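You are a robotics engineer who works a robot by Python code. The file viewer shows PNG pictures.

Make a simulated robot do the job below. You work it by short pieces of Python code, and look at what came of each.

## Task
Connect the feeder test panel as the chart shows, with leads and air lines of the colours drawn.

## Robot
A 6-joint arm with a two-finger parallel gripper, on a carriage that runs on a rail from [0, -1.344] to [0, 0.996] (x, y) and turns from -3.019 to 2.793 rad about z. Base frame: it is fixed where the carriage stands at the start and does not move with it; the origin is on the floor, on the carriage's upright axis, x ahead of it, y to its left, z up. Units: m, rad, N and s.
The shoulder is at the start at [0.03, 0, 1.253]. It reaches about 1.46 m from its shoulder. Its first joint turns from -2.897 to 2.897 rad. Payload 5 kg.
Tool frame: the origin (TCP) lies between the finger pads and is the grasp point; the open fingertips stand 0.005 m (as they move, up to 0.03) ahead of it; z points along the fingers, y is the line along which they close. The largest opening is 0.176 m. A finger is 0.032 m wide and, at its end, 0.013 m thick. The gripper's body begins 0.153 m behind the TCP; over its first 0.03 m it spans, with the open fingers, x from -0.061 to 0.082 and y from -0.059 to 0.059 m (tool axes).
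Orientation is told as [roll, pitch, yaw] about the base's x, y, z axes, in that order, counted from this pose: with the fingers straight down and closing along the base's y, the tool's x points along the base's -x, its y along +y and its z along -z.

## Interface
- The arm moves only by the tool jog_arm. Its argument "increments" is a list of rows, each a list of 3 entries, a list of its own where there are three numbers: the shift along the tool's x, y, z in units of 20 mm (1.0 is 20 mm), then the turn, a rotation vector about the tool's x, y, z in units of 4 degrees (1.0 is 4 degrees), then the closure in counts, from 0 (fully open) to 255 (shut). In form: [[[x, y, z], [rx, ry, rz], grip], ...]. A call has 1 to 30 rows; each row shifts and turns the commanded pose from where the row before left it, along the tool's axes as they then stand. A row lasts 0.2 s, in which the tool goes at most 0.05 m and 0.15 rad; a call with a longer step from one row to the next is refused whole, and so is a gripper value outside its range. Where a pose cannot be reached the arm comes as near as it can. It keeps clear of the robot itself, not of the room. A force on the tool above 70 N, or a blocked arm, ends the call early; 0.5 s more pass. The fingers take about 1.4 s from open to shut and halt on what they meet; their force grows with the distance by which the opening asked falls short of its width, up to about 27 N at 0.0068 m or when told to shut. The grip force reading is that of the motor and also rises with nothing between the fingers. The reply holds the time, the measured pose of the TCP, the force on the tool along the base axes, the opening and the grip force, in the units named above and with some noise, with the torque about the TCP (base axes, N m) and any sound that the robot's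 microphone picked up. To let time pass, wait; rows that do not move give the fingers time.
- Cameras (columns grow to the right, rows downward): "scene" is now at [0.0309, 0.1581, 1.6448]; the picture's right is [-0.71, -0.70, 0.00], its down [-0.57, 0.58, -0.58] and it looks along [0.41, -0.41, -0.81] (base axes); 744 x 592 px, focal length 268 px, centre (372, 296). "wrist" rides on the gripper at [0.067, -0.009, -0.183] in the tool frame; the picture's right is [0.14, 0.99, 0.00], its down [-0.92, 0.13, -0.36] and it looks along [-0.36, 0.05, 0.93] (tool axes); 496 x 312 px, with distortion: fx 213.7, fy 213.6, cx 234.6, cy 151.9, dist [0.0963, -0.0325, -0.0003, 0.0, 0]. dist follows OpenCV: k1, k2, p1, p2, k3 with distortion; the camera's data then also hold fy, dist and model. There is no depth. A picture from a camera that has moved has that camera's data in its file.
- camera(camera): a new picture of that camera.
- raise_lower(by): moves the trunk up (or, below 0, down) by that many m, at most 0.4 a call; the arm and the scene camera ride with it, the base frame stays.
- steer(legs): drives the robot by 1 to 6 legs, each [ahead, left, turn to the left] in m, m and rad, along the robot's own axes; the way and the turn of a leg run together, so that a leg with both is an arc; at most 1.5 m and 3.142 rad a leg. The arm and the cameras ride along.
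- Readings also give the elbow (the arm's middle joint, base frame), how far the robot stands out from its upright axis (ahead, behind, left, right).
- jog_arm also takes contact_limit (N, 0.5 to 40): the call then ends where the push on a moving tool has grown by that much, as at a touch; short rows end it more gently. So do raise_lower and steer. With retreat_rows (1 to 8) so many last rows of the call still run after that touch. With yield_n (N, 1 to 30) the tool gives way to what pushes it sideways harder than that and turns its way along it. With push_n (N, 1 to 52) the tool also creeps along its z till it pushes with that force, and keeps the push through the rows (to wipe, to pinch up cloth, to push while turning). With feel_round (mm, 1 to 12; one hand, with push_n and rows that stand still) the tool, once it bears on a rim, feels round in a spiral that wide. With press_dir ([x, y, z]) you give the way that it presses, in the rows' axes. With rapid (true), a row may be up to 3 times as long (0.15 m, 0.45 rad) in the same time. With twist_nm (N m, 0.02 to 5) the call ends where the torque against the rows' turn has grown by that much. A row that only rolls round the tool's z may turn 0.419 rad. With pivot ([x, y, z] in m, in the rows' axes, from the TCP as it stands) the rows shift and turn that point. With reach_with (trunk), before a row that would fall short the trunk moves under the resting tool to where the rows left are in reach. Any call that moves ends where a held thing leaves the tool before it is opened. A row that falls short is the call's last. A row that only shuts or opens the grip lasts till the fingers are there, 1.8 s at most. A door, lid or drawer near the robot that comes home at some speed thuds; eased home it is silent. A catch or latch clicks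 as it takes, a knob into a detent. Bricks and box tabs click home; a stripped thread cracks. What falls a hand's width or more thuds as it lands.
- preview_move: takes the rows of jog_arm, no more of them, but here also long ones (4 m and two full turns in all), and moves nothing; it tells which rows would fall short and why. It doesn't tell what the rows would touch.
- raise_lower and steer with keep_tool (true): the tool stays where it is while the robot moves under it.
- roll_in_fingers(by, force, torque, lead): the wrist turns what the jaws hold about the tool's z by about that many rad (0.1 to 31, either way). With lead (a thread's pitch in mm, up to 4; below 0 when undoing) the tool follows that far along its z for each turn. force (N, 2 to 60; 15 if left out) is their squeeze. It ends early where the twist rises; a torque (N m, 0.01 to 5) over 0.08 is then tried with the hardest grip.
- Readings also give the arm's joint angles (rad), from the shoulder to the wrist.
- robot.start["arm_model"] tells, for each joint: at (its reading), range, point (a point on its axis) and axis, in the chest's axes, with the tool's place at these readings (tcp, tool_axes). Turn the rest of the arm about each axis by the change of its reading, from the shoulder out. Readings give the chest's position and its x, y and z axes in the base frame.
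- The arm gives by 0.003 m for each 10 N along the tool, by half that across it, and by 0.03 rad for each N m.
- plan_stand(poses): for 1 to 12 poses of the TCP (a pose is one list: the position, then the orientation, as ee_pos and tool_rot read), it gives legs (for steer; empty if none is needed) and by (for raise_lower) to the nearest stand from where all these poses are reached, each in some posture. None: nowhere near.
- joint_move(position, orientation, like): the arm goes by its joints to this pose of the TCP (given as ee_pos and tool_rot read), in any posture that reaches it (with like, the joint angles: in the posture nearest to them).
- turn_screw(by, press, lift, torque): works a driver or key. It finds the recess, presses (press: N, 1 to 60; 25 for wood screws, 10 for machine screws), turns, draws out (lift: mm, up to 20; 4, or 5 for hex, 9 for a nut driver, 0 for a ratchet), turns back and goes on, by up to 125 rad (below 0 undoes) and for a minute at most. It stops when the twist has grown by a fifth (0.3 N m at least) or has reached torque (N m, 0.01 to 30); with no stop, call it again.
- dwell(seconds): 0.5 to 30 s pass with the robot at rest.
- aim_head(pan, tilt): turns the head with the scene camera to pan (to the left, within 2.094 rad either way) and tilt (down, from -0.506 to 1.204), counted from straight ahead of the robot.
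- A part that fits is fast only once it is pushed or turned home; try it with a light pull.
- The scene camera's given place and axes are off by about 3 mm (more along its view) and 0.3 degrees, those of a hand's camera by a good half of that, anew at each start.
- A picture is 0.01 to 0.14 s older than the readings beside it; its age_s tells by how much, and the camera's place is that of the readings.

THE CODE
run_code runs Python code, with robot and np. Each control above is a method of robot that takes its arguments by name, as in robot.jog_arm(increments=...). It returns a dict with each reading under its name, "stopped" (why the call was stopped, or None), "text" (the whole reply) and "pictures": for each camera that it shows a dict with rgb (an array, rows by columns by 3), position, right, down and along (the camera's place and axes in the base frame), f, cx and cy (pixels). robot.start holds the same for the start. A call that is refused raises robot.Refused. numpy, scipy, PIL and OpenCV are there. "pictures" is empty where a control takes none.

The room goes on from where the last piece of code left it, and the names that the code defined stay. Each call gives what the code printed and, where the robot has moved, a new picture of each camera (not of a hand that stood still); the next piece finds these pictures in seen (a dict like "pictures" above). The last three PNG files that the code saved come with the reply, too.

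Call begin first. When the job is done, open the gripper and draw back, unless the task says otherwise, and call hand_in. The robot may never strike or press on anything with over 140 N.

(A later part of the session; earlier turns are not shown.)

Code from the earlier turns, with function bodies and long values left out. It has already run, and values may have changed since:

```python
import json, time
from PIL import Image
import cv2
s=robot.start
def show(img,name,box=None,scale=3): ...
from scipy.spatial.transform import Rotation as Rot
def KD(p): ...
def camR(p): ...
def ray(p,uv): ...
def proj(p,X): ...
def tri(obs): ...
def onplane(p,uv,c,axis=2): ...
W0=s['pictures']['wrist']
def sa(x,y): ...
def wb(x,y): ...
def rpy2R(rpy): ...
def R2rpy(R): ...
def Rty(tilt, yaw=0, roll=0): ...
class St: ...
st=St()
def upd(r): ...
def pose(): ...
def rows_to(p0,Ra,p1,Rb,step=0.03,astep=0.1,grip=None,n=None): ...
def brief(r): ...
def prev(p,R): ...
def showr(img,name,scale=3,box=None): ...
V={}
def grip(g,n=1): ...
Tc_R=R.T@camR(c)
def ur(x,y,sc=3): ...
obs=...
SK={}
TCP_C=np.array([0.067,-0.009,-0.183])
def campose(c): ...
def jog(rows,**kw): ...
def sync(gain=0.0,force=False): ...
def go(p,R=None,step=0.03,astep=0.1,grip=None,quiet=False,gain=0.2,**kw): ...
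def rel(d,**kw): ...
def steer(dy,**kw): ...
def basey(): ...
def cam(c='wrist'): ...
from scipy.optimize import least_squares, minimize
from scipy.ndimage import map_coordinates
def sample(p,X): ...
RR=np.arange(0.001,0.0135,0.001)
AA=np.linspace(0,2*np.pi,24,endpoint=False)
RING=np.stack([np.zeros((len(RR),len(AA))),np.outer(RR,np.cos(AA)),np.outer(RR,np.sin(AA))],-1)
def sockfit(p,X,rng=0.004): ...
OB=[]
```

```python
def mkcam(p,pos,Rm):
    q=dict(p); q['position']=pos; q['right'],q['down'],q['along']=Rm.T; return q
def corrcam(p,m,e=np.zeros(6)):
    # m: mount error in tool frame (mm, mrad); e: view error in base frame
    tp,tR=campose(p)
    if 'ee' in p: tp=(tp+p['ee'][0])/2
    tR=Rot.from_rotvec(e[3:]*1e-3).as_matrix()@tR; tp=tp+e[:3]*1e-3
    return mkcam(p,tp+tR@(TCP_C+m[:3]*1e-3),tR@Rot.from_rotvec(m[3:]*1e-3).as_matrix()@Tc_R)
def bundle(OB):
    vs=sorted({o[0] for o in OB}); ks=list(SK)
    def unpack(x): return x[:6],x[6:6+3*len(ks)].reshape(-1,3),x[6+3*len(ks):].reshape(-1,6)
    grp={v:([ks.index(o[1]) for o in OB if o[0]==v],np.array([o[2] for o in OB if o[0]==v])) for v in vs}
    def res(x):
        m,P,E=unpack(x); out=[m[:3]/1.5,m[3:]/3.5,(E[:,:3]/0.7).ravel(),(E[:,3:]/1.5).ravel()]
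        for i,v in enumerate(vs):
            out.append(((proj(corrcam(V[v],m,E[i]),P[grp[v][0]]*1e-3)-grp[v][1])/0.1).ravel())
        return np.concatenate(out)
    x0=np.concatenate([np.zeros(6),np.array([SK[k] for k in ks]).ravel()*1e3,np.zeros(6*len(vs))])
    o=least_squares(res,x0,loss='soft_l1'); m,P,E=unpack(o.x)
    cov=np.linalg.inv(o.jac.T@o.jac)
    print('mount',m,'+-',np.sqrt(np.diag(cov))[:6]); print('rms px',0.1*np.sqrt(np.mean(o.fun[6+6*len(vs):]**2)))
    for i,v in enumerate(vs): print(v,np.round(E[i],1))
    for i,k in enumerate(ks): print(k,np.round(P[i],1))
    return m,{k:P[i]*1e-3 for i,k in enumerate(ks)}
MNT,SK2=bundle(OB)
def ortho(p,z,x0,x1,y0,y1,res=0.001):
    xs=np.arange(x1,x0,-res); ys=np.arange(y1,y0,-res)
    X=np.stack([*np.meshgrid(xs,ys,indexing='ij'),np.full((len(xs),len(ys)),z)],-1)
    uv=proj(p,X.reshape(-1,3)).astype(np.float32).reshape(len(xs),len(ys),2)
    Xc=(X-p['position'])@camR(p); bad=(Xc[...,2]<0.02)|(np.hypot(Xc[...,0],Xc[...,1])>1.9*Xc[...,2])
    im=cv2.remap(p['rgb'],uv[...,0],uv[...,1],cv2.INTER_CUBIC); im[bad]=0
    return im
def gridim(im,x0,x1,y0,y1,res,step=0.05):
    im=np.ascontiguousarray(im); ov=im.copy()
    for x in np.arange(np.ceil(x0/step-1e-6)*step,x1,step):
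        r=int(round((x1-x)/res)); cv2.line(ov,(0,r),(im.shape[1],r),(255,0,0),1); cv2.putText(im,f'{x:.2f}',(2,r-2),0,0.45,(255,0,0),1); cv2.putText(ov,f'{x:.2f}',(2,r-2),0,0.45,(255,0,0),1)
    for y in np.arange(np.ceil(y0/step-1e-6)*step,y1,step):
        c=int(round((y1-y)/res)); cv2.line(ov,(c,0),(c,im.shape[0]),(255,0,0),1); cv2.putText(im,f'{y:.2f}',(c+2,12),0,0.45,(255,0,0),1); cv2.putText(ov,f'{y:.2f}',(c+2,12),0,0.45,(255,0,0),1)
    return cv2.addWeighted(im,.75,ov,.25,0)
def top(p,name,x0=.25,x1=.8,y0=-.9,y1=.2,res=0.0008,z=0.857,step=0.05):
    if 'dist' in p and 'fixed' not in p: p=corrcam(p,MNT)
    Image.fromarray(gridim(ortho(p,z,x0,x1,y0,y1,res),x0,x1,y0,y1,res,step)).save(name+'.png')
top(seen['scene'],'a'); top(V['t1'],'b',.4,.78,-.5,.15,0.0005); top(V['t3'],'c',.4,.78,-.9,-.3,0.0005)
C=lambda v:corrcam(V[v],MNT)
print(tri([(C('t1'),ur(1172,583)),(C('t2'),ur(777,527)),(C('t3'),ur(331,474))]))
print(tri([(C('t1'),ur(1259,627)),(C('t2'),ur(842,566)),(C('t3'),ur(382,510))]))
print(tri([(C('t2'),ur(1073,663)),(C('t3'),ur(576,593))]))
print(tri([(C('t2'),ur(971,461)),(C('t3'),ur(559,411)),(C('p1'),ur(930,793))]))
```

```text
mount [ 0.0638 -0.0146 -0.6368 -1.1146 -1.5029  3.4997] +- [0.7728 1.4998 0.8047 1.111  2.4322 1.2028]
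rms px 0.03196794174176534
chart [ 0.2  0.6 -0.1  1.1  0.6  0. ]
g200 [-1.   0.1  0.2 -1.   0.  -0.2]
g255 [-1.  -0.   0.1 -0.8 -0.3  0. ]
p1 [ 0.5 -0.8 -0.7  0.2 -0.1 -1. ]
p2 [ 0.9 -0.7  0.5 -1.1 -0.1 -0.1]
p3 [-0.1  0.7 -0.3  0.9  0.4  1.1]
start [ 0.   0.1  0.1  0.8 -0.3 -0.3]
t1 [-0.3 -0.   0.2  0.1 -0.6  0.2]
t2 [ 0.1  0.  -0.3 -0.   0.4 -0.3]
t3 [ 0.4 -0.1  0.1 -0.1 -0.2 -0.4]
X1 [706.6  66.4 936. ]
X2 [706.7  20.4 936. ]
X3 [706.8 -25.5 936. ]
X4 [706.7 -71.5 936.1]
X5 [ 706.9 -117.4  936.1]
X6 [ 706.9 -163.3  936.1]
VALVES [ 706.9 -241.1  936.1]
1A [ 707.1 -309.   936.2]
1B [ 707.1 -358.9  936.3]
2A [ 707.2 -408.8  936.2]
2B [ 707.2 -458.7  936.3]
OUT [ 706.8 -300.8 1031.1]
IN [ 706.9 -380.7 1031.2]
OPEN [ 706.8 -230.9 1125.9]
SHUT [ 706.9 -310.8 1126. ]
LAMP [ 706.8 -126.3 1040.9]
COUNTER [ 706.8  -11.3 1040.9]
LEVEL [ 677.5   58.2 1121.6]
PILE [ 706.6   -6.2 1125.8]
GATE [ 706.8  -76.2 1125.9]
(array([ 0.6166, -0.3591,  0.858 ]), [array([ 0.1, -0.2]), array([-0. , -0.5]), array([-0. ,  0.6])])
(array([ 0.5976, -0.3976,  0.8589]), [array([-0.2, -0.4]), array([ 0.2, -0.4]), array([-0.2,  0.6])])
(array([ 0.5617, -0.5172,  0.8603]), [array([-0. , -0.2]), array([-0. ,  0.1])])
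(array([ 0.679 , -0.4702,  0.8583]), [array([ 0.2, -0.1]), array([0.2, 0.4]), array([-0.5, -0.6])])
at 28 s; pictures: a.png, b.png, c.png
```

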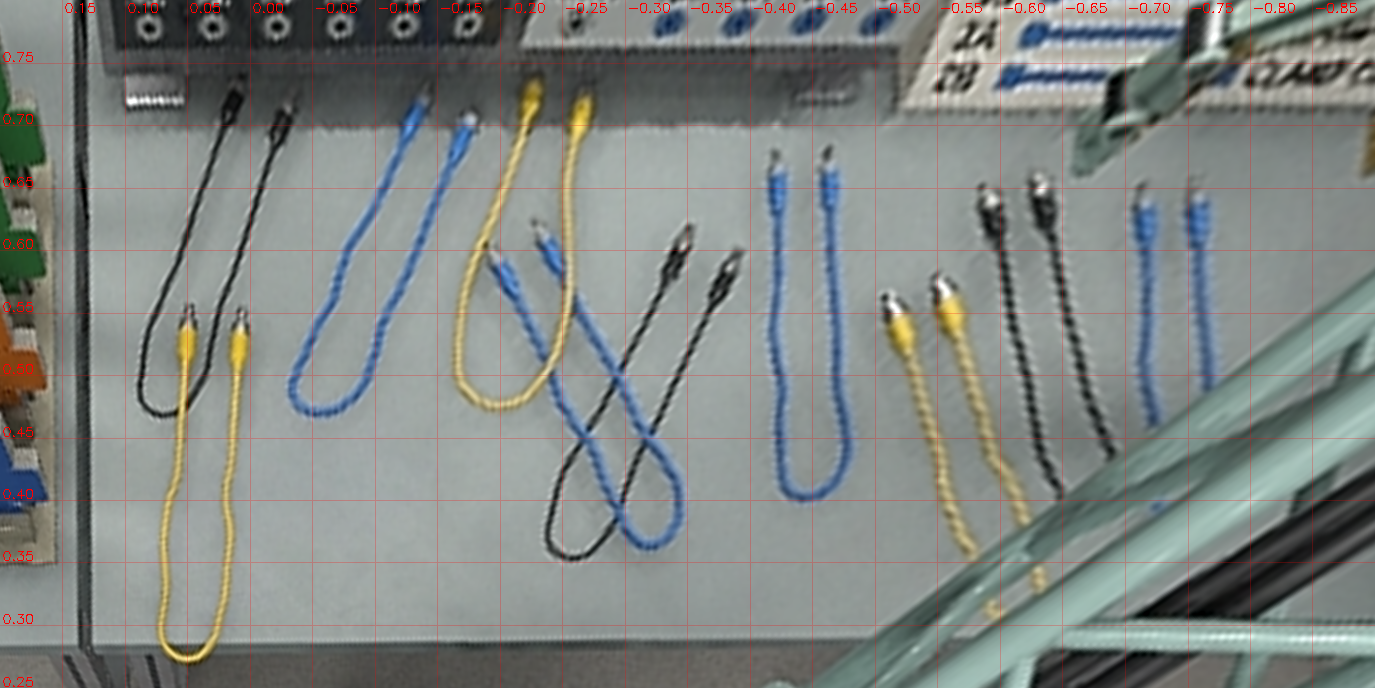

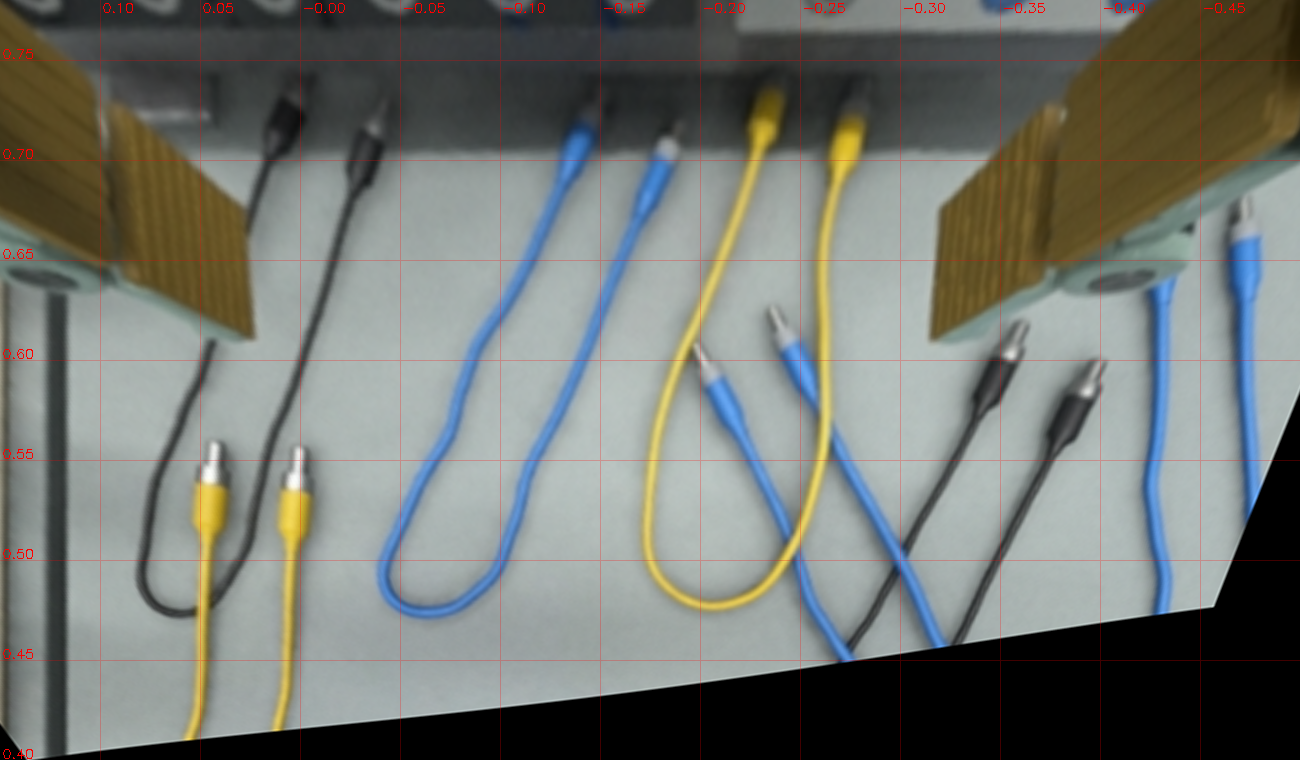

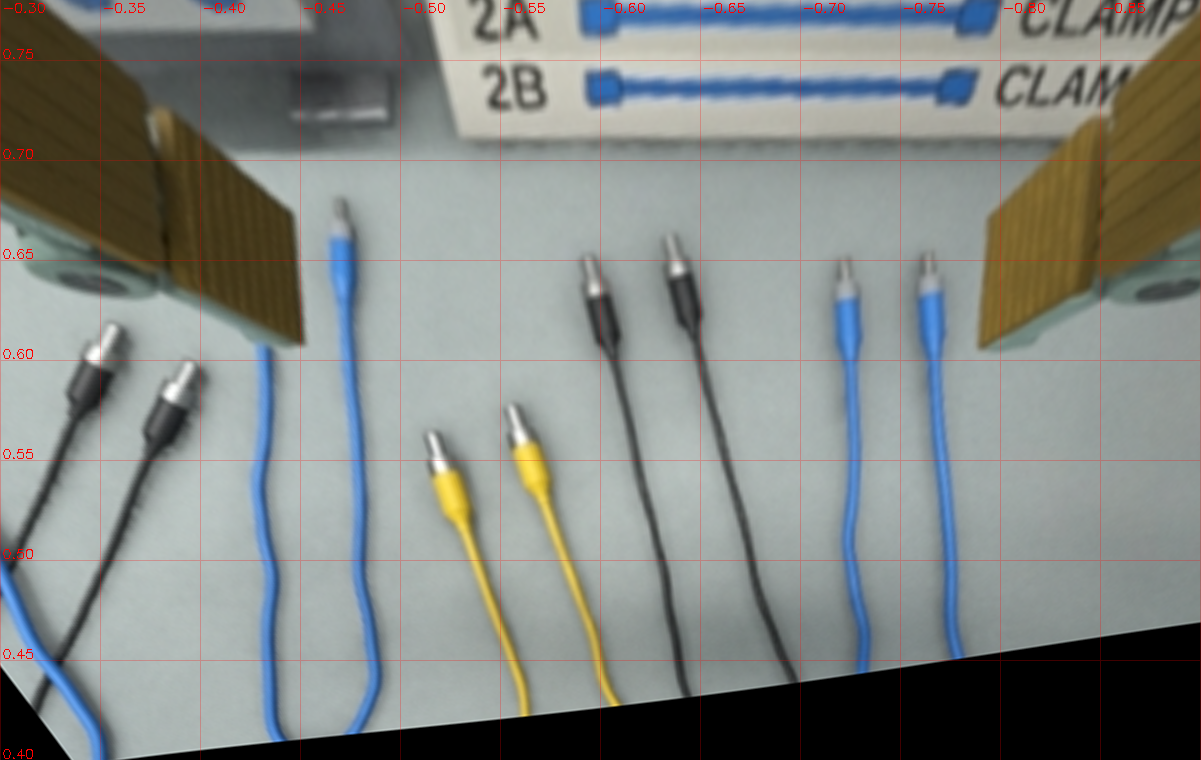

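```python
SK=dict(SK2); SK['LEVEL']=np.array([0.7066,0.0638,1.1258])
AM=s['arm_model']; JA=np.array(AM['at']); JP=np.array(AM['point']); JX=np.array(AM['axis']); JR=np.array(AM['range']); IDX=[0,1,3,4,5,6]
def fk(q):
    R=np.eye(3);t=np.zeros(3);ax=[];pt=[]
    for i in IDX:
        a=JX[i]/np.linalg.norm(JX[i]); ax.append(R@a); pt.append(R@JP[i]+t)
        Ri=Rot.from_rotvec(a*(q[i]-JA[i])).as_matrix(); t=R@(JP[i]-Ri@JP[i])+t; R=R@Ri
    return R@np.array(AM['tcp'])+t,R@np.array(AM['tool_axes']).T,np.array(ax),np.array(pt)
def ik(p,R,q0,chest):
    q=np.array(q0,float); p=np.array(p)-chest
    for it in range(80):
        t,Rr,ax,pt=fk(q); e=np.concatenate([p-t,Rot.from_matrix(R@Rr.T).as_rotvec()])
        if np.abs(e).max()<2e-4: return q
        J=np.vstack([np.cross(ax,t-pt).T,ax.T]); d=J.T@np.linalg.solve(J@J.T+1e-4*np.eye(6),e)
        q[IDX]+=d*min(1,0.3/np.abs(d).max())
    return None
def margin(q): return min(np.min(q[IDX]-JR[IDX,0]),np.min(JR[IDX,1]-q[IDX]))
q=np.array(st.r['joint angles']); print(q,fk(q)[0]+st.r['chest position'],st.r['ee_pos'])
for tilt in (50,):
  for off in (0.45,0.6,0.75):
    for x,z,yaw in [(0.66,0.95,0),(0.66,1.14,0),(0.62,0.88,0),(0.42,0.88,0),(0.42,1.0,0),(0.5,0.88,30),(0.5,0.88,-30),(0.5,0.88,60),(0.5,0.88,-60),(0.5,0.88,-90)]:
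        a=ik([x,-off,z],Rty(tilt,yaw),[1.15,.8,0,2,1.7,.87,-2.7],np.array([0,0,1.254]))
        print(off,x,z,yaw,None if a is None else (np.round(a[IDX],2),round(margin(a),2)))
```

```text
[ 0.805  0.635  0.     2.049  0.367  0.358 -1.143] [ 0.5522 -0.6231  1.0188] [0.5469, -0.6253, 1.0189]
0.45 0.66 0.95 0 (array([ 0.88,  0.88,  2.24,  2.25,  0.86, -3.12]), np.float64(-0.12))
0.45 0.66 1.14 0 (array([ 0.88,  0.56,  2.23,  1.96,  0.69, -2.72]), np.float64(0.29))
0.45 0.62 0.88 0 (array([ 0.93,  1.  ,  2.26,  2.28,  0.95, -3.26]), np.float64(-0.26))
0.45 0.42 0.88 0 (array([ 1.28,  1.02,  2.44,  2.08,  1.  , -3.51]), np.float64(-0.51))
0.45 0.42 1.0 0 (array([ 1.28,  0.78,  2.5 ,  1.96,  0.92, -3.3 ]), np.float64(-0.3))
0.45 0.5 0.88 30 (array([ 1.16,  1.01,  2.11,  1.43,  0.88, -3.11]), np.float64(-0.11))
0.45 0.5 0.88 -30 (array([ 0.91,  1.06,  2.57,  2.84,  1.34, -3.33]), np.float64(-0.33))
0.45 0.5 0.88 60 (array([ 1.1 ,  1.05,  1.82,  0.84,  1.03, -2.88]), np.float64(0.12))
0.45 0.5 0.88 -60 (array([ 0.59,  1.06,  2.56,  3.5 ,  1.31, -2.93]), np.float64(-0.64))
0.45 0.5 0.88 -90 (array([ 0.39,  1.01,  2.37,  4.16,  0.98, -2.88]), np.float64(-1.3))
0.6 0.66 0.95 0 (array([ 1.01,  0.93,  1.96,  1.91,  0.76, -2.83]), np.float64(0.17))
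0.6 0.66 1.14 0 (array([ 1.01,  0.66,  1.96,  1.62,  0.71, -2.43]), np.float64(0.57))
0.6 0.62 0.88 0 (array([ 1.06,  1.02,  1.98,  1.97,  0.81, -2.98]), np.float64(0.03))
0.6 0.42 0.88 0 (array([ 1.35,  1.  ,  2.14,  1.8 ,  0.87, -3.15]), np.float64(-0.15))
0.6 0.42 1.0 0 (array([ 1.35,  0.8 ,  2.18,  1.66,  0.85, -2.94]), np.float64(0.06))
0.6 0.5 0.88 30 (array([ 1.24,  1.06,  1.78,  1.16,  0.96, -2.79]), np.float64(0.22))
0.6 0.5 0.88 -30 (array([ 1.09,  1.  ,  2.31,  2.64,  1.02, -3.25]), np.float64(-0.25))
0.6 0.5 0.88 60 (array([ 1.18,  1.15,  1.46,  0.7 ,  1.25, -2.7 ]), np.float64(0.3))
0.6 0.5 0.88 -60 (array([ 0.84,  1.01,  2.36,  3.32,  1.1 , -3.09]), np.float64(-0.46))
0.6 0.5 0.88 -90 (array([ 0.63,  1.  ,  2.21,  4.03,  0.92, -3.07]), np.float64(-1.17))
0.75 0.66 0.95 0 (array([ 1.11,  1.02,  1.63,  1.57,  0.75, -2.48]), np.float64(0.53))
0.75 0.66 1.14 0 (array([ 1.11,  0.79,  1.63,  1.33,  0.78, -2.15]), np.float64(0.85))
0.75 0.62 0.88 0 (array([ 1.15,  1.1 ,  1.65,  1.63,  0.78, -2.61]), np.float64(0.39))
0.75 0.42 0.88 0 (array([ 1.39,  1.06,  1.8 ,  1.51,  0.86, -2.77]), np.float64(0.23))
0.75 0.42 1.0 0 (array([ 1.39,  0.89,  1.84,  1.4 ,  0.87, -2.6 ]), np.float64(0.4))
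0.75 0.5 0.88 30 (array([ 1.29,  1.18,  1.39,  0.97,  1.12, -2.51]), np.float64(0.49))
0.75 0.5 0.88 -30 (array([ 1.19,  1.02,  2.02,  2.41,  0.79, -3.05]), np.float64(-0.05))
0.75 0.5 0.88 60 (array([ 1.23,  1.33,  0.94,  0.62,  1.53, -2.52]), np.float64(0.47))
0.75 0.5 0.88 -60 (array([ 1.  ,  1.01,  2.11,  3.19,  0.85, -3.14]), np.float64(-0.33))
0.75 0.5 0.88 -90 (array([ 0.81,  1.02,  1.99,  3.99,  0.78, -3.27]), np.float64(-1.12))
at 28 s; pictures: none, as the robot has not moved
```

```python
grip(200)
print(prev([0.38,-0.78,1.25],Rty(10)))
go([0.38,-0.78,1.25],Rty(10))
chest=np.array(st.r['chest position'])
qq=ik([0.45,-0.78,1.25],Rty(55),[1.15,.8,0,2,1.7-np.pi,-.87,-2.7+np.pi],chest); print(qq)
def jm(p,R,like):
    r=upd(robot.joint_move(position=list(map(float,p)),orientation=list(map(float,R2rpy(R))),like=list(map(float,like)))); brief(r)
    st.cp=np.array(p,float); st.cR=R.copy(); sync(0.0); print(r['joint angles']); return r
r=jm([0.45,-0.78,1.25],Rty(55),qq); print(r['text'])
```

```text
t 29.6 p [0.5472, -0.6258, 1.0188] rot [0.0, -0.173, -0.007] F [-0.7, -0.5, 0.4] w 0.0376 gf 0.0 stop None
every row is in reach
t 32.3 p [0.3796, -0.7802, 1.2503] rot [0.001, -0.173, -0.007] F [-0.2, -0.7, 0.9] w 0.0376 gf 0.1 stop None
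[ 1.3448  0.4992  0.      2.035  -1.7886 -0.9572  0.7479]
t 39.2 p [0.4505, -0.779, 1.25] rot [-0.001, -0.956, 0.002] F [0.1, -1.0, -1.0] w 0.0376 gf 0.1 stop None
[1.335, 0.501, 0.0, 2.035, -1.789, -0.955, 0.749]
clock: 39.2
ee_pos: [0.4505, -0.779, 1.25]
tool_rot: [-0.001, -0.956, 0.002]
contact_force: [0.1, -1.0, -1.0]
wrist_torque: [0.02, -0.01, 0.0]
gripper_width: 0.0376
gripper_force: 0.1
joint angles: [1.335, 0.501, 0.0, 2.035, -1.789, -0.955, 0.749]
elbow: [0.1086, -0.4804, 1.8057]
trunk travel left (down, up): [-0.22, 0.13]
robot x, y, heading: [-0.0006, -0.1377, -0.007]
stands out: [0.489, 0.247, 1.367, 1.435]
chest position: [0.0003, -0.1407, 1.2528]
chest axes: [[1.0, -0.008, 0.0], [0.008, 1.0, 0.0], [0.0, 0.0, 1.0]]
head pan, tilt: [-0.794, 0.949]
at 39 s; pictures: scene, wrist
```

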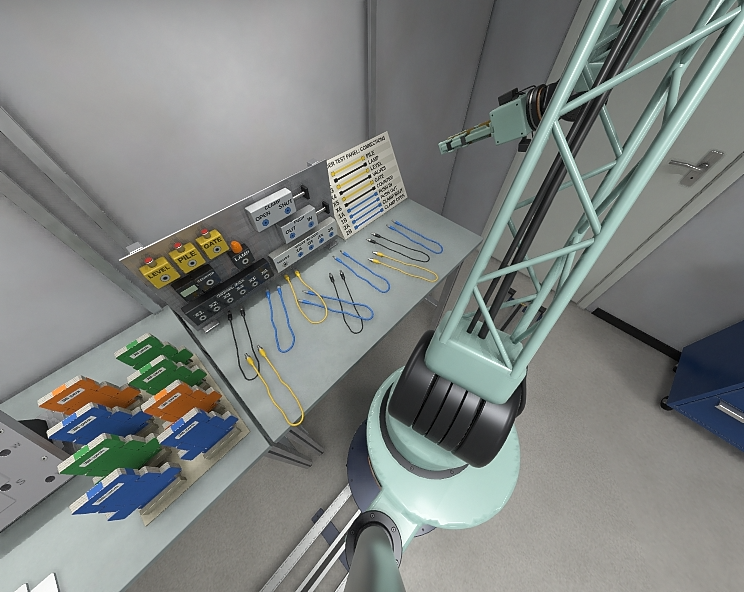

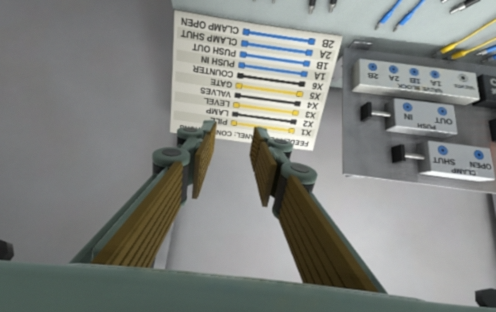

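```python
TILT=55
go([0.58,-0.85,0.93],Rty(TILT),grip=208)
go([0.58,-0.85,0.895],Rty(TILT))
V['touch0']=cam()
for z in np.arange(0.888,0.872,-0.001):
    r=go([0.58,-0.85,z],quiet=True,gain=0,contact_limit=4)
    r=jog([[[0,0,0],[0,0,0],st.grip]]*2)
    print(round(z,4),r['ee_pos'],r['contact_force'],r['gripper_width'])
    if r['contact_force'][2]>2: break
V['touch']=cam(); showr(V['touch']['rgb'],'a')
rel([0,0,0.03])
```

```text
t 42.1 p [0.5809, -0.8504, 0.9303] rot [0.004, -0.962, 0.001] F [-0.1, -0.2, 0.9] w 0.0328 gf 0.0 stop None
t 42.9 p [0.5794, -0.8504, 0.8944] rot [0.0, -0.96, 0.0] F [-0.4, 0.2, -0.1] w 0.0328 gf 0.1 stop None
0.888 [0.581, -0.849, 0.8883] [-0.7, -0.5, 0.5] 0.0328
0.887 [0.5813, -0.8504, 0.8875] [-0.3, 0.2, 0.9] 0.0328
0.886 [0.581, -0.8494, 0.8861] [-0.5, -0.2, 0.1] 0.0328
0.885 [0.5821, -0.8497, 0.8846] [-0.2, 0.8, -0.2] 0.0328
0.884 [0.5807, -0.8497, 0.8839] [0.9, -0.3, -0.1] 0.0328
0.883 [0.5813, -0.8493, 0.8836] [0.0, -0.1, -0.3] 0.0328
0.882 [0.5809, -0.8503, 0.8818] [-0.7, 0.1, -0.3] 0.0328
0.881 [0.5812, -0.8499, 0.8815] [0.4, -0.5, -0.1] 0.0328
0.88 [0.5812, -0.8501, 0.8817] [0.2, 0.0, -0.4] 0.0328
0.879 [0.5811, -0.8501, 0.8811] [-1.2, 0.6, 2.0] 0.0328
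t 54.1 p [0.581, -0.8501, 0.8812] rot [-0.001, -0.958, 0.0] F [0.4, -0.4, 1.1] w 0.0328 gf 0.0 stop stopped in row 1: the force on the tool changed by as much as was asked; the commanded pose now lies on the row's line, as far along as the tool got
0.878 [0.581, -0.8501, 0.8812] [1.0, -0.2, 0.5] 0.0328
t 55.6 p [0.5808, -0.85, 0.8812] rot [-0.001, -0.958, -0.002] F [-0.4, 0.0, 0.4] w 0.0328 gf 0.0 stop stopped in row 1: the force on the tool changed by as much as was asked; the commanded pose now lies on the row's line, as far along as the tool got
0.877 [0.5809, -0.85, 0.8812] [0.1, -0.2, 0.4] 0.0328
t 56.9 p [0.5808, -0.8499, 0.8812] rot [0.001, -0.958, 0.002] F [-0.5, -0.1, 0.1] w 0.0328 gf 0.1 stop stopped in row 1: the force on the tool changed by as much as was asked; the commanded pose now lies on the row's line, as far along as the tool got
0.876 [0.5809, -0.8499, 0.8812] [-0.1, 0.4, -0.5] 0.0328
t 58.3 p [0.5808, -0.8499, 0.8812] rot [0.0, -0.958, 0.002] F [0.2, -0.1, 0.4] w 0.0328 gf 0.1 stop stopped in row 1: the force on the tool changed by as much as was asked; the commanded pose now lies on the row's line, as far along as the tool got
0.875 [0.5808, -0.8499, 0.8812] [-0.8, 0.2, 0.3] 0.0328
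t 59.7 p [0.5808, -0.8498, 0.8812] rot [0.001, -0.957, 0.003] F [-0.2, -0.4, -1.2] w 0.0328 gf 0.0 stop stopped in row 1: the force on the tool changed by as much as was asked; the commanded pose now lies on the row's line, as far along as the tool got
0.874 [0.5808, -0.8499, 0.8812] [-0.5, 0.0, 0.5] 0.0328
t 61.1 p [0.5808, -0.8498, 0.8812] rot [0.0, -0.958, 0.001] F [-0.4, 0.2, 0.2] w 0.0328 gf 0.1 stop stopped in row 1: the force on the tool changed by as much as was asked; the commanded pose now lies on the row's line, as far along as the tool got
0.873 [0.5808, -0.8498, 0.8812] [-1.2, -0.3, -0.6] 0.0328
t 62.5 p [0.5808, -0.8497, 0.8812] rot [0.0, -0.959, 0.001] F [-0.5, -0.3, 0.0] w 0.0328 gf 0.1 stop stopped in row 1: the force on the tool changed by as much as was asked; the commanded pose now lies on the row's line, as far along as the tool got
0.872 [0.5808, -0.8498, 0.8812] [-0.2, 0.2, 0.1] 0.0328
t 63.9 p [0.5808, -0.8507, 0.9104] rot [-0.002, -0.955, 0.0] F [-0.1, 0.3, -0.4] w 0.0328 gf 0.1 stop None
at 64 s; pictures: scene, wrist, a.png
```

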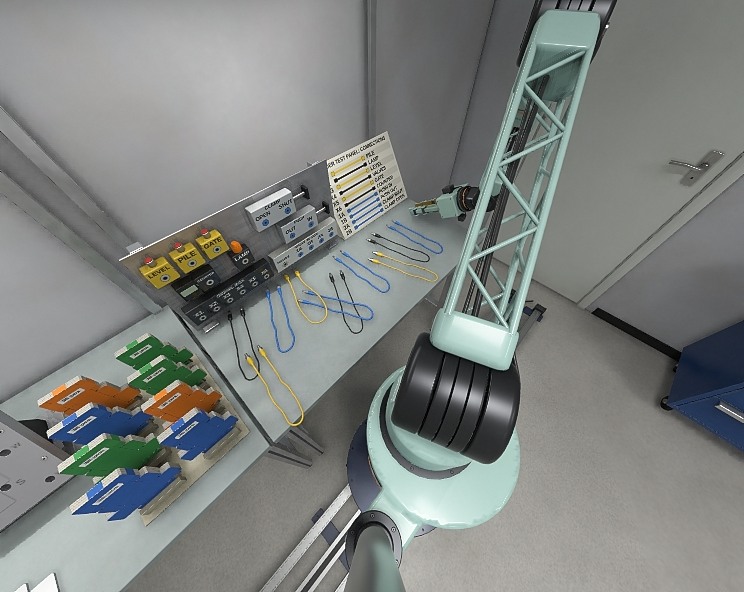

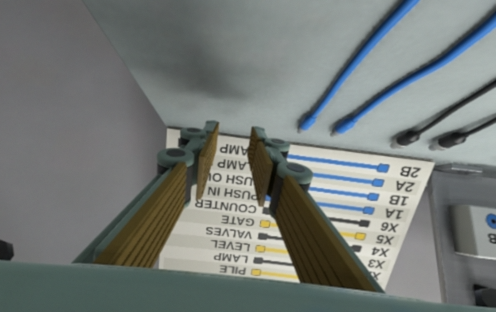

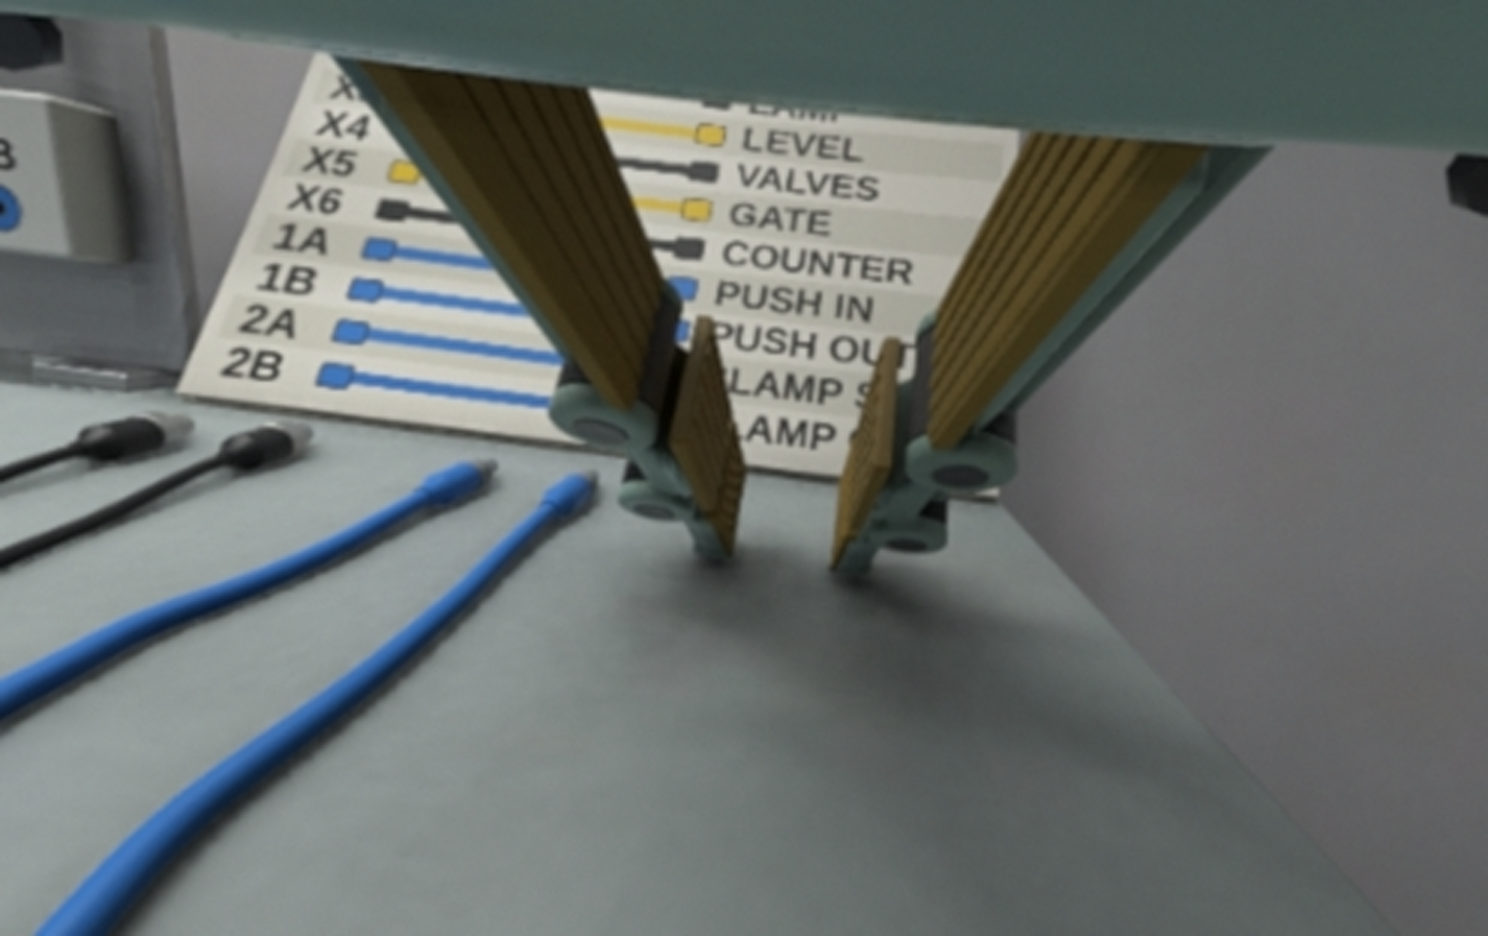

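```python
def chestp(): return np.array(st.r['chest position'])
def chk(p,R,dy=0):
    a=ik(p,R,st.r['joint angles'],chestp()+[0,dy,0]); return None if a is None else (np.round(a[IDX],2),round(float(margin(a)),2))
print(chk([0.66,-0.72,0.92],Rty(25)),chk([0.6,-0.58,0.92],Rty(25)))
rel([0,0,0.04],quiet=True)
go([0.645,-0.75,0.93],Rty(25),grip=100); V['m1']=cam()
go([0.645,-0.62,0.93],Rty(25)); V['m2']=cam()
go([0.57,-0.545,0.93],Rty(25)); V['m3']=cam()
top(V['m1'],'a',.58,.67,-.79,-.70,0.00015,0.858,0.01)
top(V['m2'],'b',.58,.67,-.665,-.575,0.00015,0.859,0.01)
top(V['m3'],'c',.50,.59,-.59,-.50,0.00015,0.859,0.01)
```

```text
(array([ 0.87,  0.88,  1.85, -1.91, -0.35,  1.11]), 0.71) (array([ 0.8 ,  0.79,  2.19, -1.13, -0.34,  0.35]), 0.38)
t 66.3 p [0.6451, -0.7491, 0.9289] rot [0.001, -0.437, -0.002] F [-1.1, -0.6, 0.6] w 0.1063 gf 0.1 stop None
t 67.7 p [0.6449, -0.6192, 0.9296] rot [-0.004, -0.438, -0.004] F [0.2, 0.1, -0.3] w 0.1063 gf 0.0 stop None
t 69.0 p [0.5704, -0.5452, 0.9302] rot [-0.002, -0.443, -0.004] F [0.3, -0.1, 0.2] w 0.1063 gf 0.1 stop None
at 69 s; pictures: scene, wrist, a.png, b.png, c.png
```

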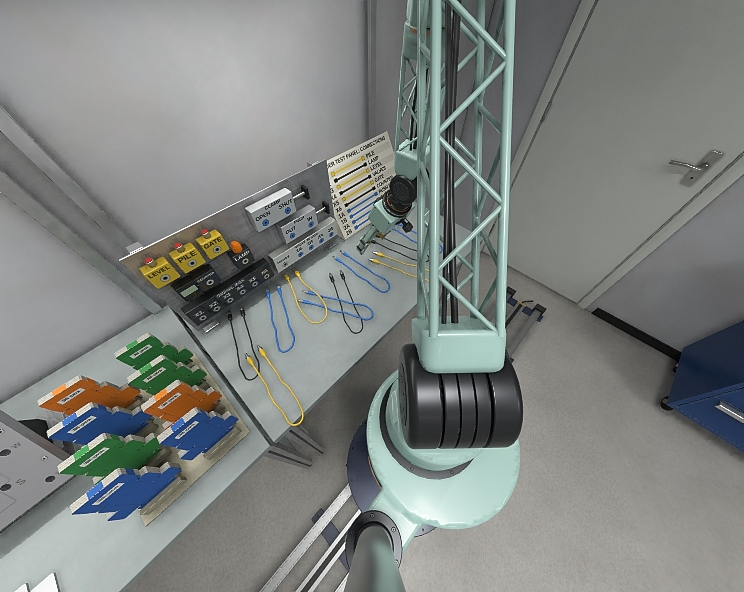

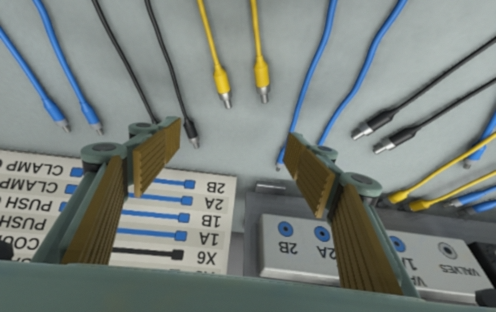

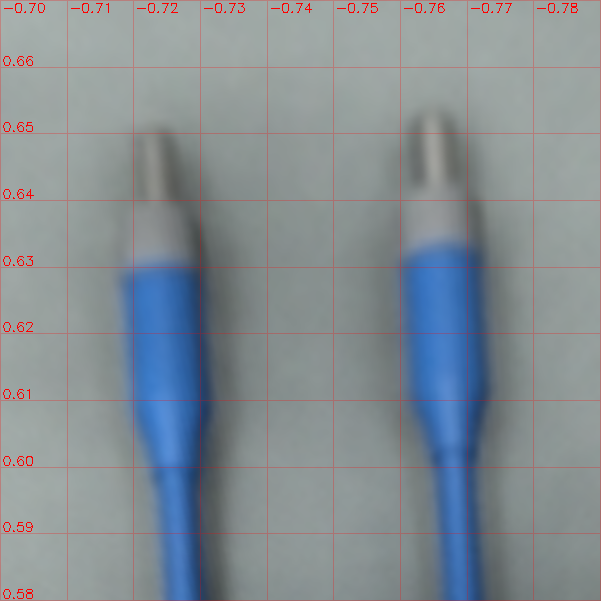

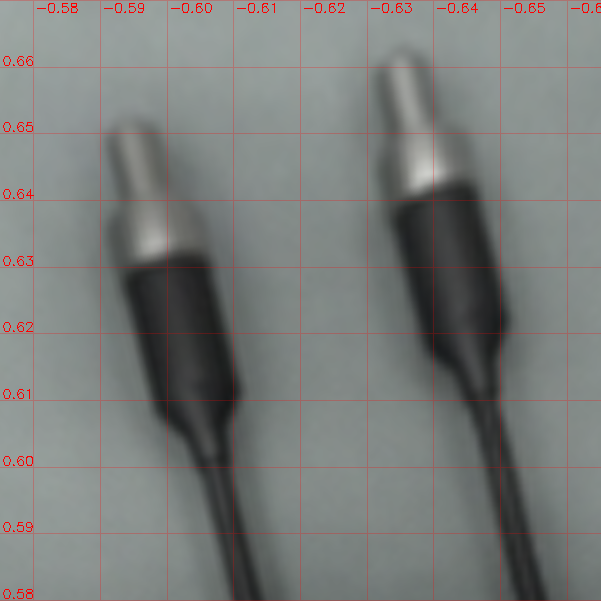

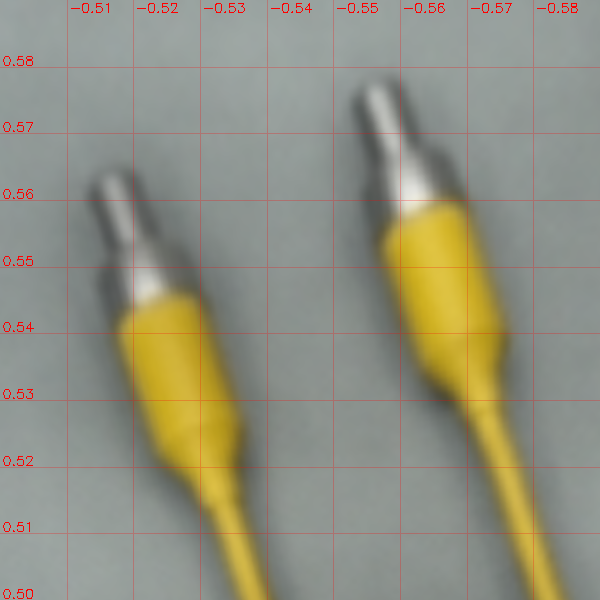

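```python
GEO={'b':dict(r=.006,rc=.0028,rp=.003,rk=.0055),'k':dict(r=.0068,rc=.0022,rp=.004,rk=.007),'y':dict(r=.0068,rc=.0022,rp=.004,rk=.007)}
ZAX={'b':0.8582,'k':0.859,'y':0.859}
def dirv(yaw,pitch=0):
    a,b=np.radians([yaw,pitch]); return np.array([np.cos(a)*np.cos(b),np.sin(a)*np.cos(b),np.sin(b)])
def circ(tip,f,sv,r,n=20):
    u=np.cross(f,[0,0,1.]); u=u/np.linalg.norm(u) if np.linalg.norm(u)>1e-3 else np.array([0,1.,0]); w=np.cross(u,f); a=np.linspace(0,2*np.pi,n,endpoint=False)
    return tip-sv*f+r*(np.outer(np.cos(a),u)+np.outer(np.sin(a),w))
def segs(col):
    g=GEO[col]; return dict(pin=(0,g['rp'],.012,g['rp']),collar=(.012,g['rk'],.021,g['rk']),body=(.021,g['r'],.042,g['r']),taper=(.042,g['r']*.85,.051,g['rc']*1.2),cable=(.051,g['rc'],.066,g['rc']))
def hull(p,tip,f,sg):
    uv=proj(p,np.vstack([circ(tip,f,sg[0],sg[1]),circ(tip,f,sg[2],sg[3])])); return cv2.convexHull(uv.astype(np.float32))[:,0]
def colness(img,col):
    im=img.astype(np.float32)+4; r,g,b=im[...,0],im[...,1],im[...,2]
    if col=='b': return np.clip((b-r)/(b+r)/0.4,0,1)
    if col=='y': return np.clip((r-b)/(r+b)/0.5,0,1)
    v=im.max(-1); return np.clip((110-v)/65,0,1)
def rmask(p,tip,f,col,box,ss=6):
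    x0,y0,x1,y1=box; m=np.zeros(((y1-y0)*ss,(x1-x0)*ss),np.uint8)
    for k,sg in segs(col).items():
        if k in('pin','collar'): continue
        h=(hull(p,tip,f,sg)-[x0,y0]+.5)*ss-.5; cv2.fillConvexPoly(m,np.round(h*16).astype(np.int32),255,cv2.LINE_AA,4)
    return cv2.GaussianBlur(cv2.resize(m,(x1-x0,y1-y0),interpolation=cv2.INTER_AREA).astype(np.float32)/255,(0,0),0.8)
def plugbox(p,tip,f,pad):
    uv=proj(p,np.array([tip,tip-.062*f])); a=np.floor(uv.min(0)-pad).astype(int); b=np.ceil(uv.max(0)+pad).astype(int)
    return max(a[0],0),max(a[1],0),min(b[0],496),min(b[1],312)
def fitplug(ps,x,y,yaw,col,rng=4):
    if isinstance(ps,dict): ps=[ps]
    ps=[p if 'fixed' in p else corrcam(p,MNT) for p in ps]; z=ZAX[col]; cs=[colness(p['rgb'],col) for p in ps]
    c0=np.array([x,y,z])-.03*dirv(yaw)
    def T(v): f=dirv(yaw+v[2]); return c0+np.array([v[0],v[1],0])*1e-3+.03*f,f
    v=np.zeros(3)
    for it in range(2):
        tip,f=T(v); D=[]
        for p,c in zip(ps,cs):
            box=plugbox(p,tip,f,14); x0,y0,x1,y1=box; w=np.zeros((y1-y0,x1-x0),np.uint8)
            cv2.fillConvexPoly(w,np.round(hull(p,tip,f,(.017,.012,.056,.012))-[x0,y0]).astype(np.int32),1); D.append((p,box,w>0,c[y0:y1,x0:x1]))
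        def cost(v):
            tip,f=T(v); return 1-np.mean([np.corrcoef(rmask(p,tip,f,col,b)[w]+1e-6*np.arange(w.sum()),c[w])[0,1] for p,b,w,c in D])
        if it==0: v=min((np.array([a,b,0.]) for a in(-rng,0,rng) for b in(-rng,0,rng)),key=cost)
        o=minimize(cost,v,method='Nelder-Mead',options=dict(xatol=.05,fatol=1e-4,initial_simplex=v+np.vstack([np.zeros(3),np.diag([2,2,4.])]))); v=o.x
    tip,f=T(v); return tip,yaw+v[2],1-o.fun
def overlay(p,items,name,pad=28,sc=6,box=None,marks=(),ret=False):
    p=p if 'fixed' in p else corrcam(p,MNT)
    if box is None: box=plugbox(p,items[0][0],items[0][1],pad)
    x0,y0,x1,y1=box; im=cv2.resize(p['rgb'][y0:y1,x0:x1],None,fx=sc,fy=sc,interpolation=cv2.INTER_CUBIC); raw=im.copy()
    for tip,f,col in items:
        for k,sg in segs(col).items():
            h=(hull(p,tip,f,sg)-[x0,y0]+.5)*sc-.5; cv2.polylines(im,[np.round(h).astype(np.int32)],True,(255,0,0),1)
    for X in marks:
        u=(proj(p,X)[0]-[x0,y0]+.5)*sc-.5; cv2.drawMarker(im,tuple(map(int,np.round(u))),(0,255,0),0,9,1)
    out=np.hstack([raw[::-1,::-1],im[::-1,::-1]])
    if ret: return out
    Image.fromarray(out).save(name+'.png')
for v,a in [('m1',(0.652,-0.765,3,'b')),('t3',(0.652,-0.765,3,'b')),('touch',(0.652,-0.765,3,'b')),('m2',(.661,-.635,15,'k')),('t3',(.661,-.635,15,'k')),('m3',(.577,-.556,19,'y')),('t3',(.577,-.556,19,'y'))]:
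    t0=time.time(); o=fitplug(V[v],*a); print(v,o,round(time.time()-t0,1))
    if v in('m2','touch'): overlay(V[v],[(o[0],dirv(o[1]),a[3])],v,pad=15,sc=5)
```

```text
m1 (array([ 0.6507, -0.7645,  0.8582]), np.float64(3.999116830517959), np.float64(0.9963664924992245)) 0.1
t3 (array([ 0.6513, -0.7632,  0.8582]), np.float64(3.2920303249975635), np.float64(0.9968696823085973)) 0.1
touch (array([ 0.6453, -0.7666,  0.8582]), np.float64(3.1513695256026026), np.float64(0.8954339240089255)) 0.2
m2 (array([ 0.6587, -0.6349,  0.859 ]), np.float64(14.300005071418813), np.float64(0.9591380270850585)) 0.1
t3 (array([ 0.6593, -0.6348,  0.859 ]), np.float64(14.404225342184327), np.float64(0.8899037700914522)) 0.1
m3 (array([ 0.5753, -0.5566,  0.859 ]), np.float64(18.896680596775095), np.float64(0.9926326940955985)) 0.1
t3 (array([ 0.5752, -0.5562,  0.859 ]), np.float64(19.572475385120406), np.float64(0.9891398061730772)) 0.1
at 69 s; pictures: touch.png, m2.png
```

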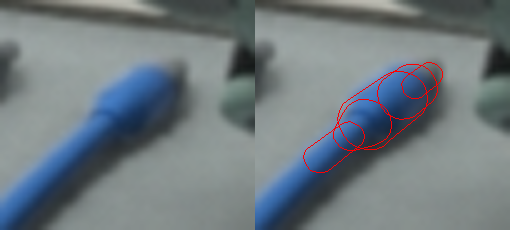

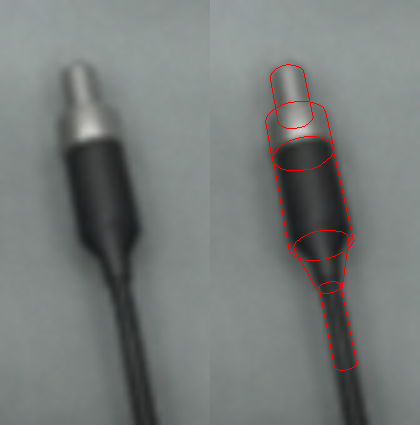

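```python
go([0.55,-0.60,1.03],Rty(35),grip=214,quiet=True)
steer(0.40-basey())
go([0.60,-0.16,0.96],Rty(35,-10),grip=120); V['l']=cam()
tip,yaw,q=fitplug([V['l'],V['t1']],0.718,-0.19,-22,'b'); print(tip,yaw,q)
overlay(V['l'],[(tip,dirv(yaw),'b')],'a')
CORNER=np.array([0.016,0,0.027]); ZG=0.8826
def grasp_pose(tip,yaw,sg=0.035,tilt=None):
    R=Rty(TILT if tilt is None else tilt,yaw); c=tip-sg*dirv(yaw); c[2]=ZG-(0.016*np.sin(np.radians(55))+0.027*np.cos(np.radians(55)))
    return c-R@CORNER,R
gp,gR=grasp_pose(tip,yaw); print(gp,chk(gp,gR))
```

```text
t 74.0 p [0.5513, -0.0607, 1.0301] rot [-0.001, -0.614, 0.002] F [0.4, 0.7, 0.0] w 0.0286 gf 0.1 stop None
 base [-0.0014, 0.3992, 1.2532]
t 75.4 p [0.6008, -0.1573, 0.9596] rot [0.005, -0.606, -0.174] F [1.0, -0.1, 1.1] w 0.0927 gf 0.0 stop None
[ 0.7152 -0.1884  0.8582] -23.63950180660735 0.9826531290804867
[ 0.6713 -0.1692  0.8826] (array([ 0.87,  1.04,  2.15, -0.44, -1.  , -0.02]), 0.41)
at 75 s; pictures: scene, wrist, a.png
```

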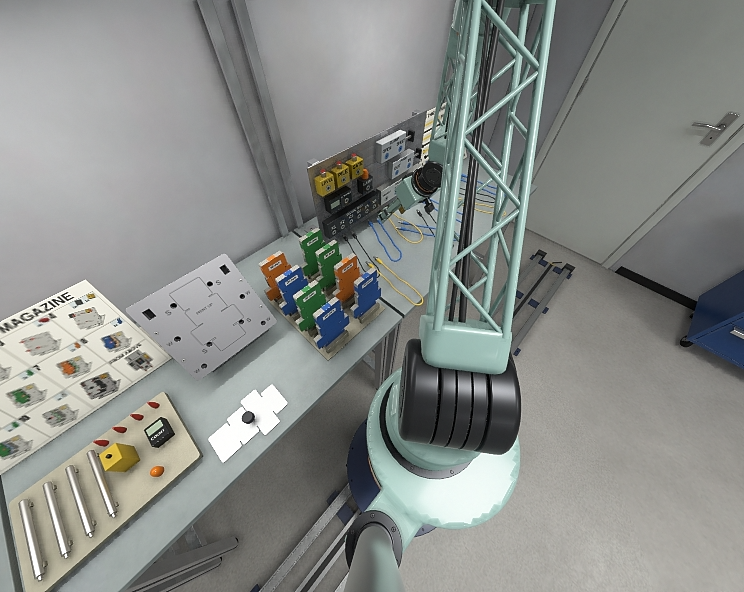

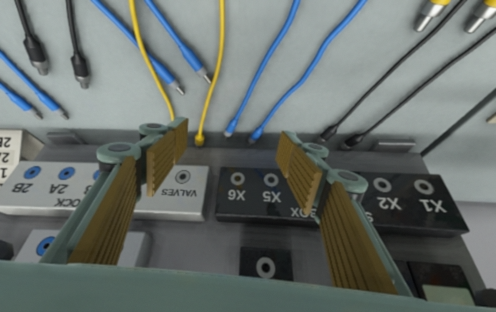

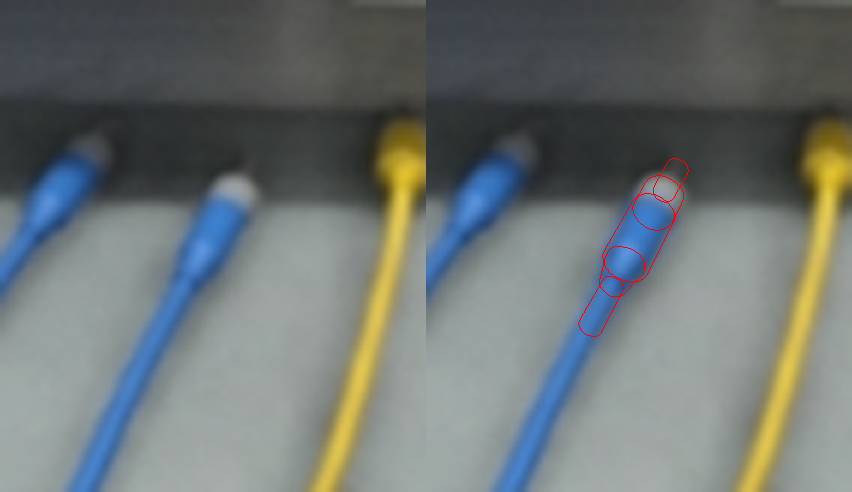

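```python
def pregrasp(tip,yaw,g=214,back=0.02,up=0.03,sg=0.035):
    gp,gR=grasp_pose(tip,yaw,sg)
    go(gp-back*dirv(yaw)+[0,0,up],gR,grip=g,quiet=True,step=0.025,gain=0.3)
    jog([[[0,0,0],[0,0,0],st.grip]]); 
    go(gp-0.3*back*dirv(yaw)+[0,0,0.008],gR,quiet=True,step=0.01,contact_limit=6,gain=0.2)
    r=go(gp,gR,step=0.004,contact_limit=6,gain=0); return r
pregrasp(tip,yaw); V['pg']=cam()
r=grip(255); V['gr']=cam()
CB=(185,85,285,185)
a=overlay(V['pg'],[(tip,dirv(yaw),'b')],'',box=CB,sc=5,ret=True); b=overlay(V['gr'],[(tip,dirv(yaw),'b')],'',box=CB,sc=5,ret=True)
Image.fromarray(np.vstack([a,b])).save('a.png')
```

```text
t 79.6 p [0.6713, -0.169, 0.8816] rot [0.001, -0.961, -0.411] F [0.6, -0.1, 0.2] w 0.0287 gf 0.1 stop None
t 80.4 p [0.6715, -0.1687, 0.8819] rot [0.001, -0.962, -0.412] F [0.6, 0.2, 1.1] w 0.0117 gf 26.7 stop None
at 80 s; pictures: scene, wrist, a.png
```

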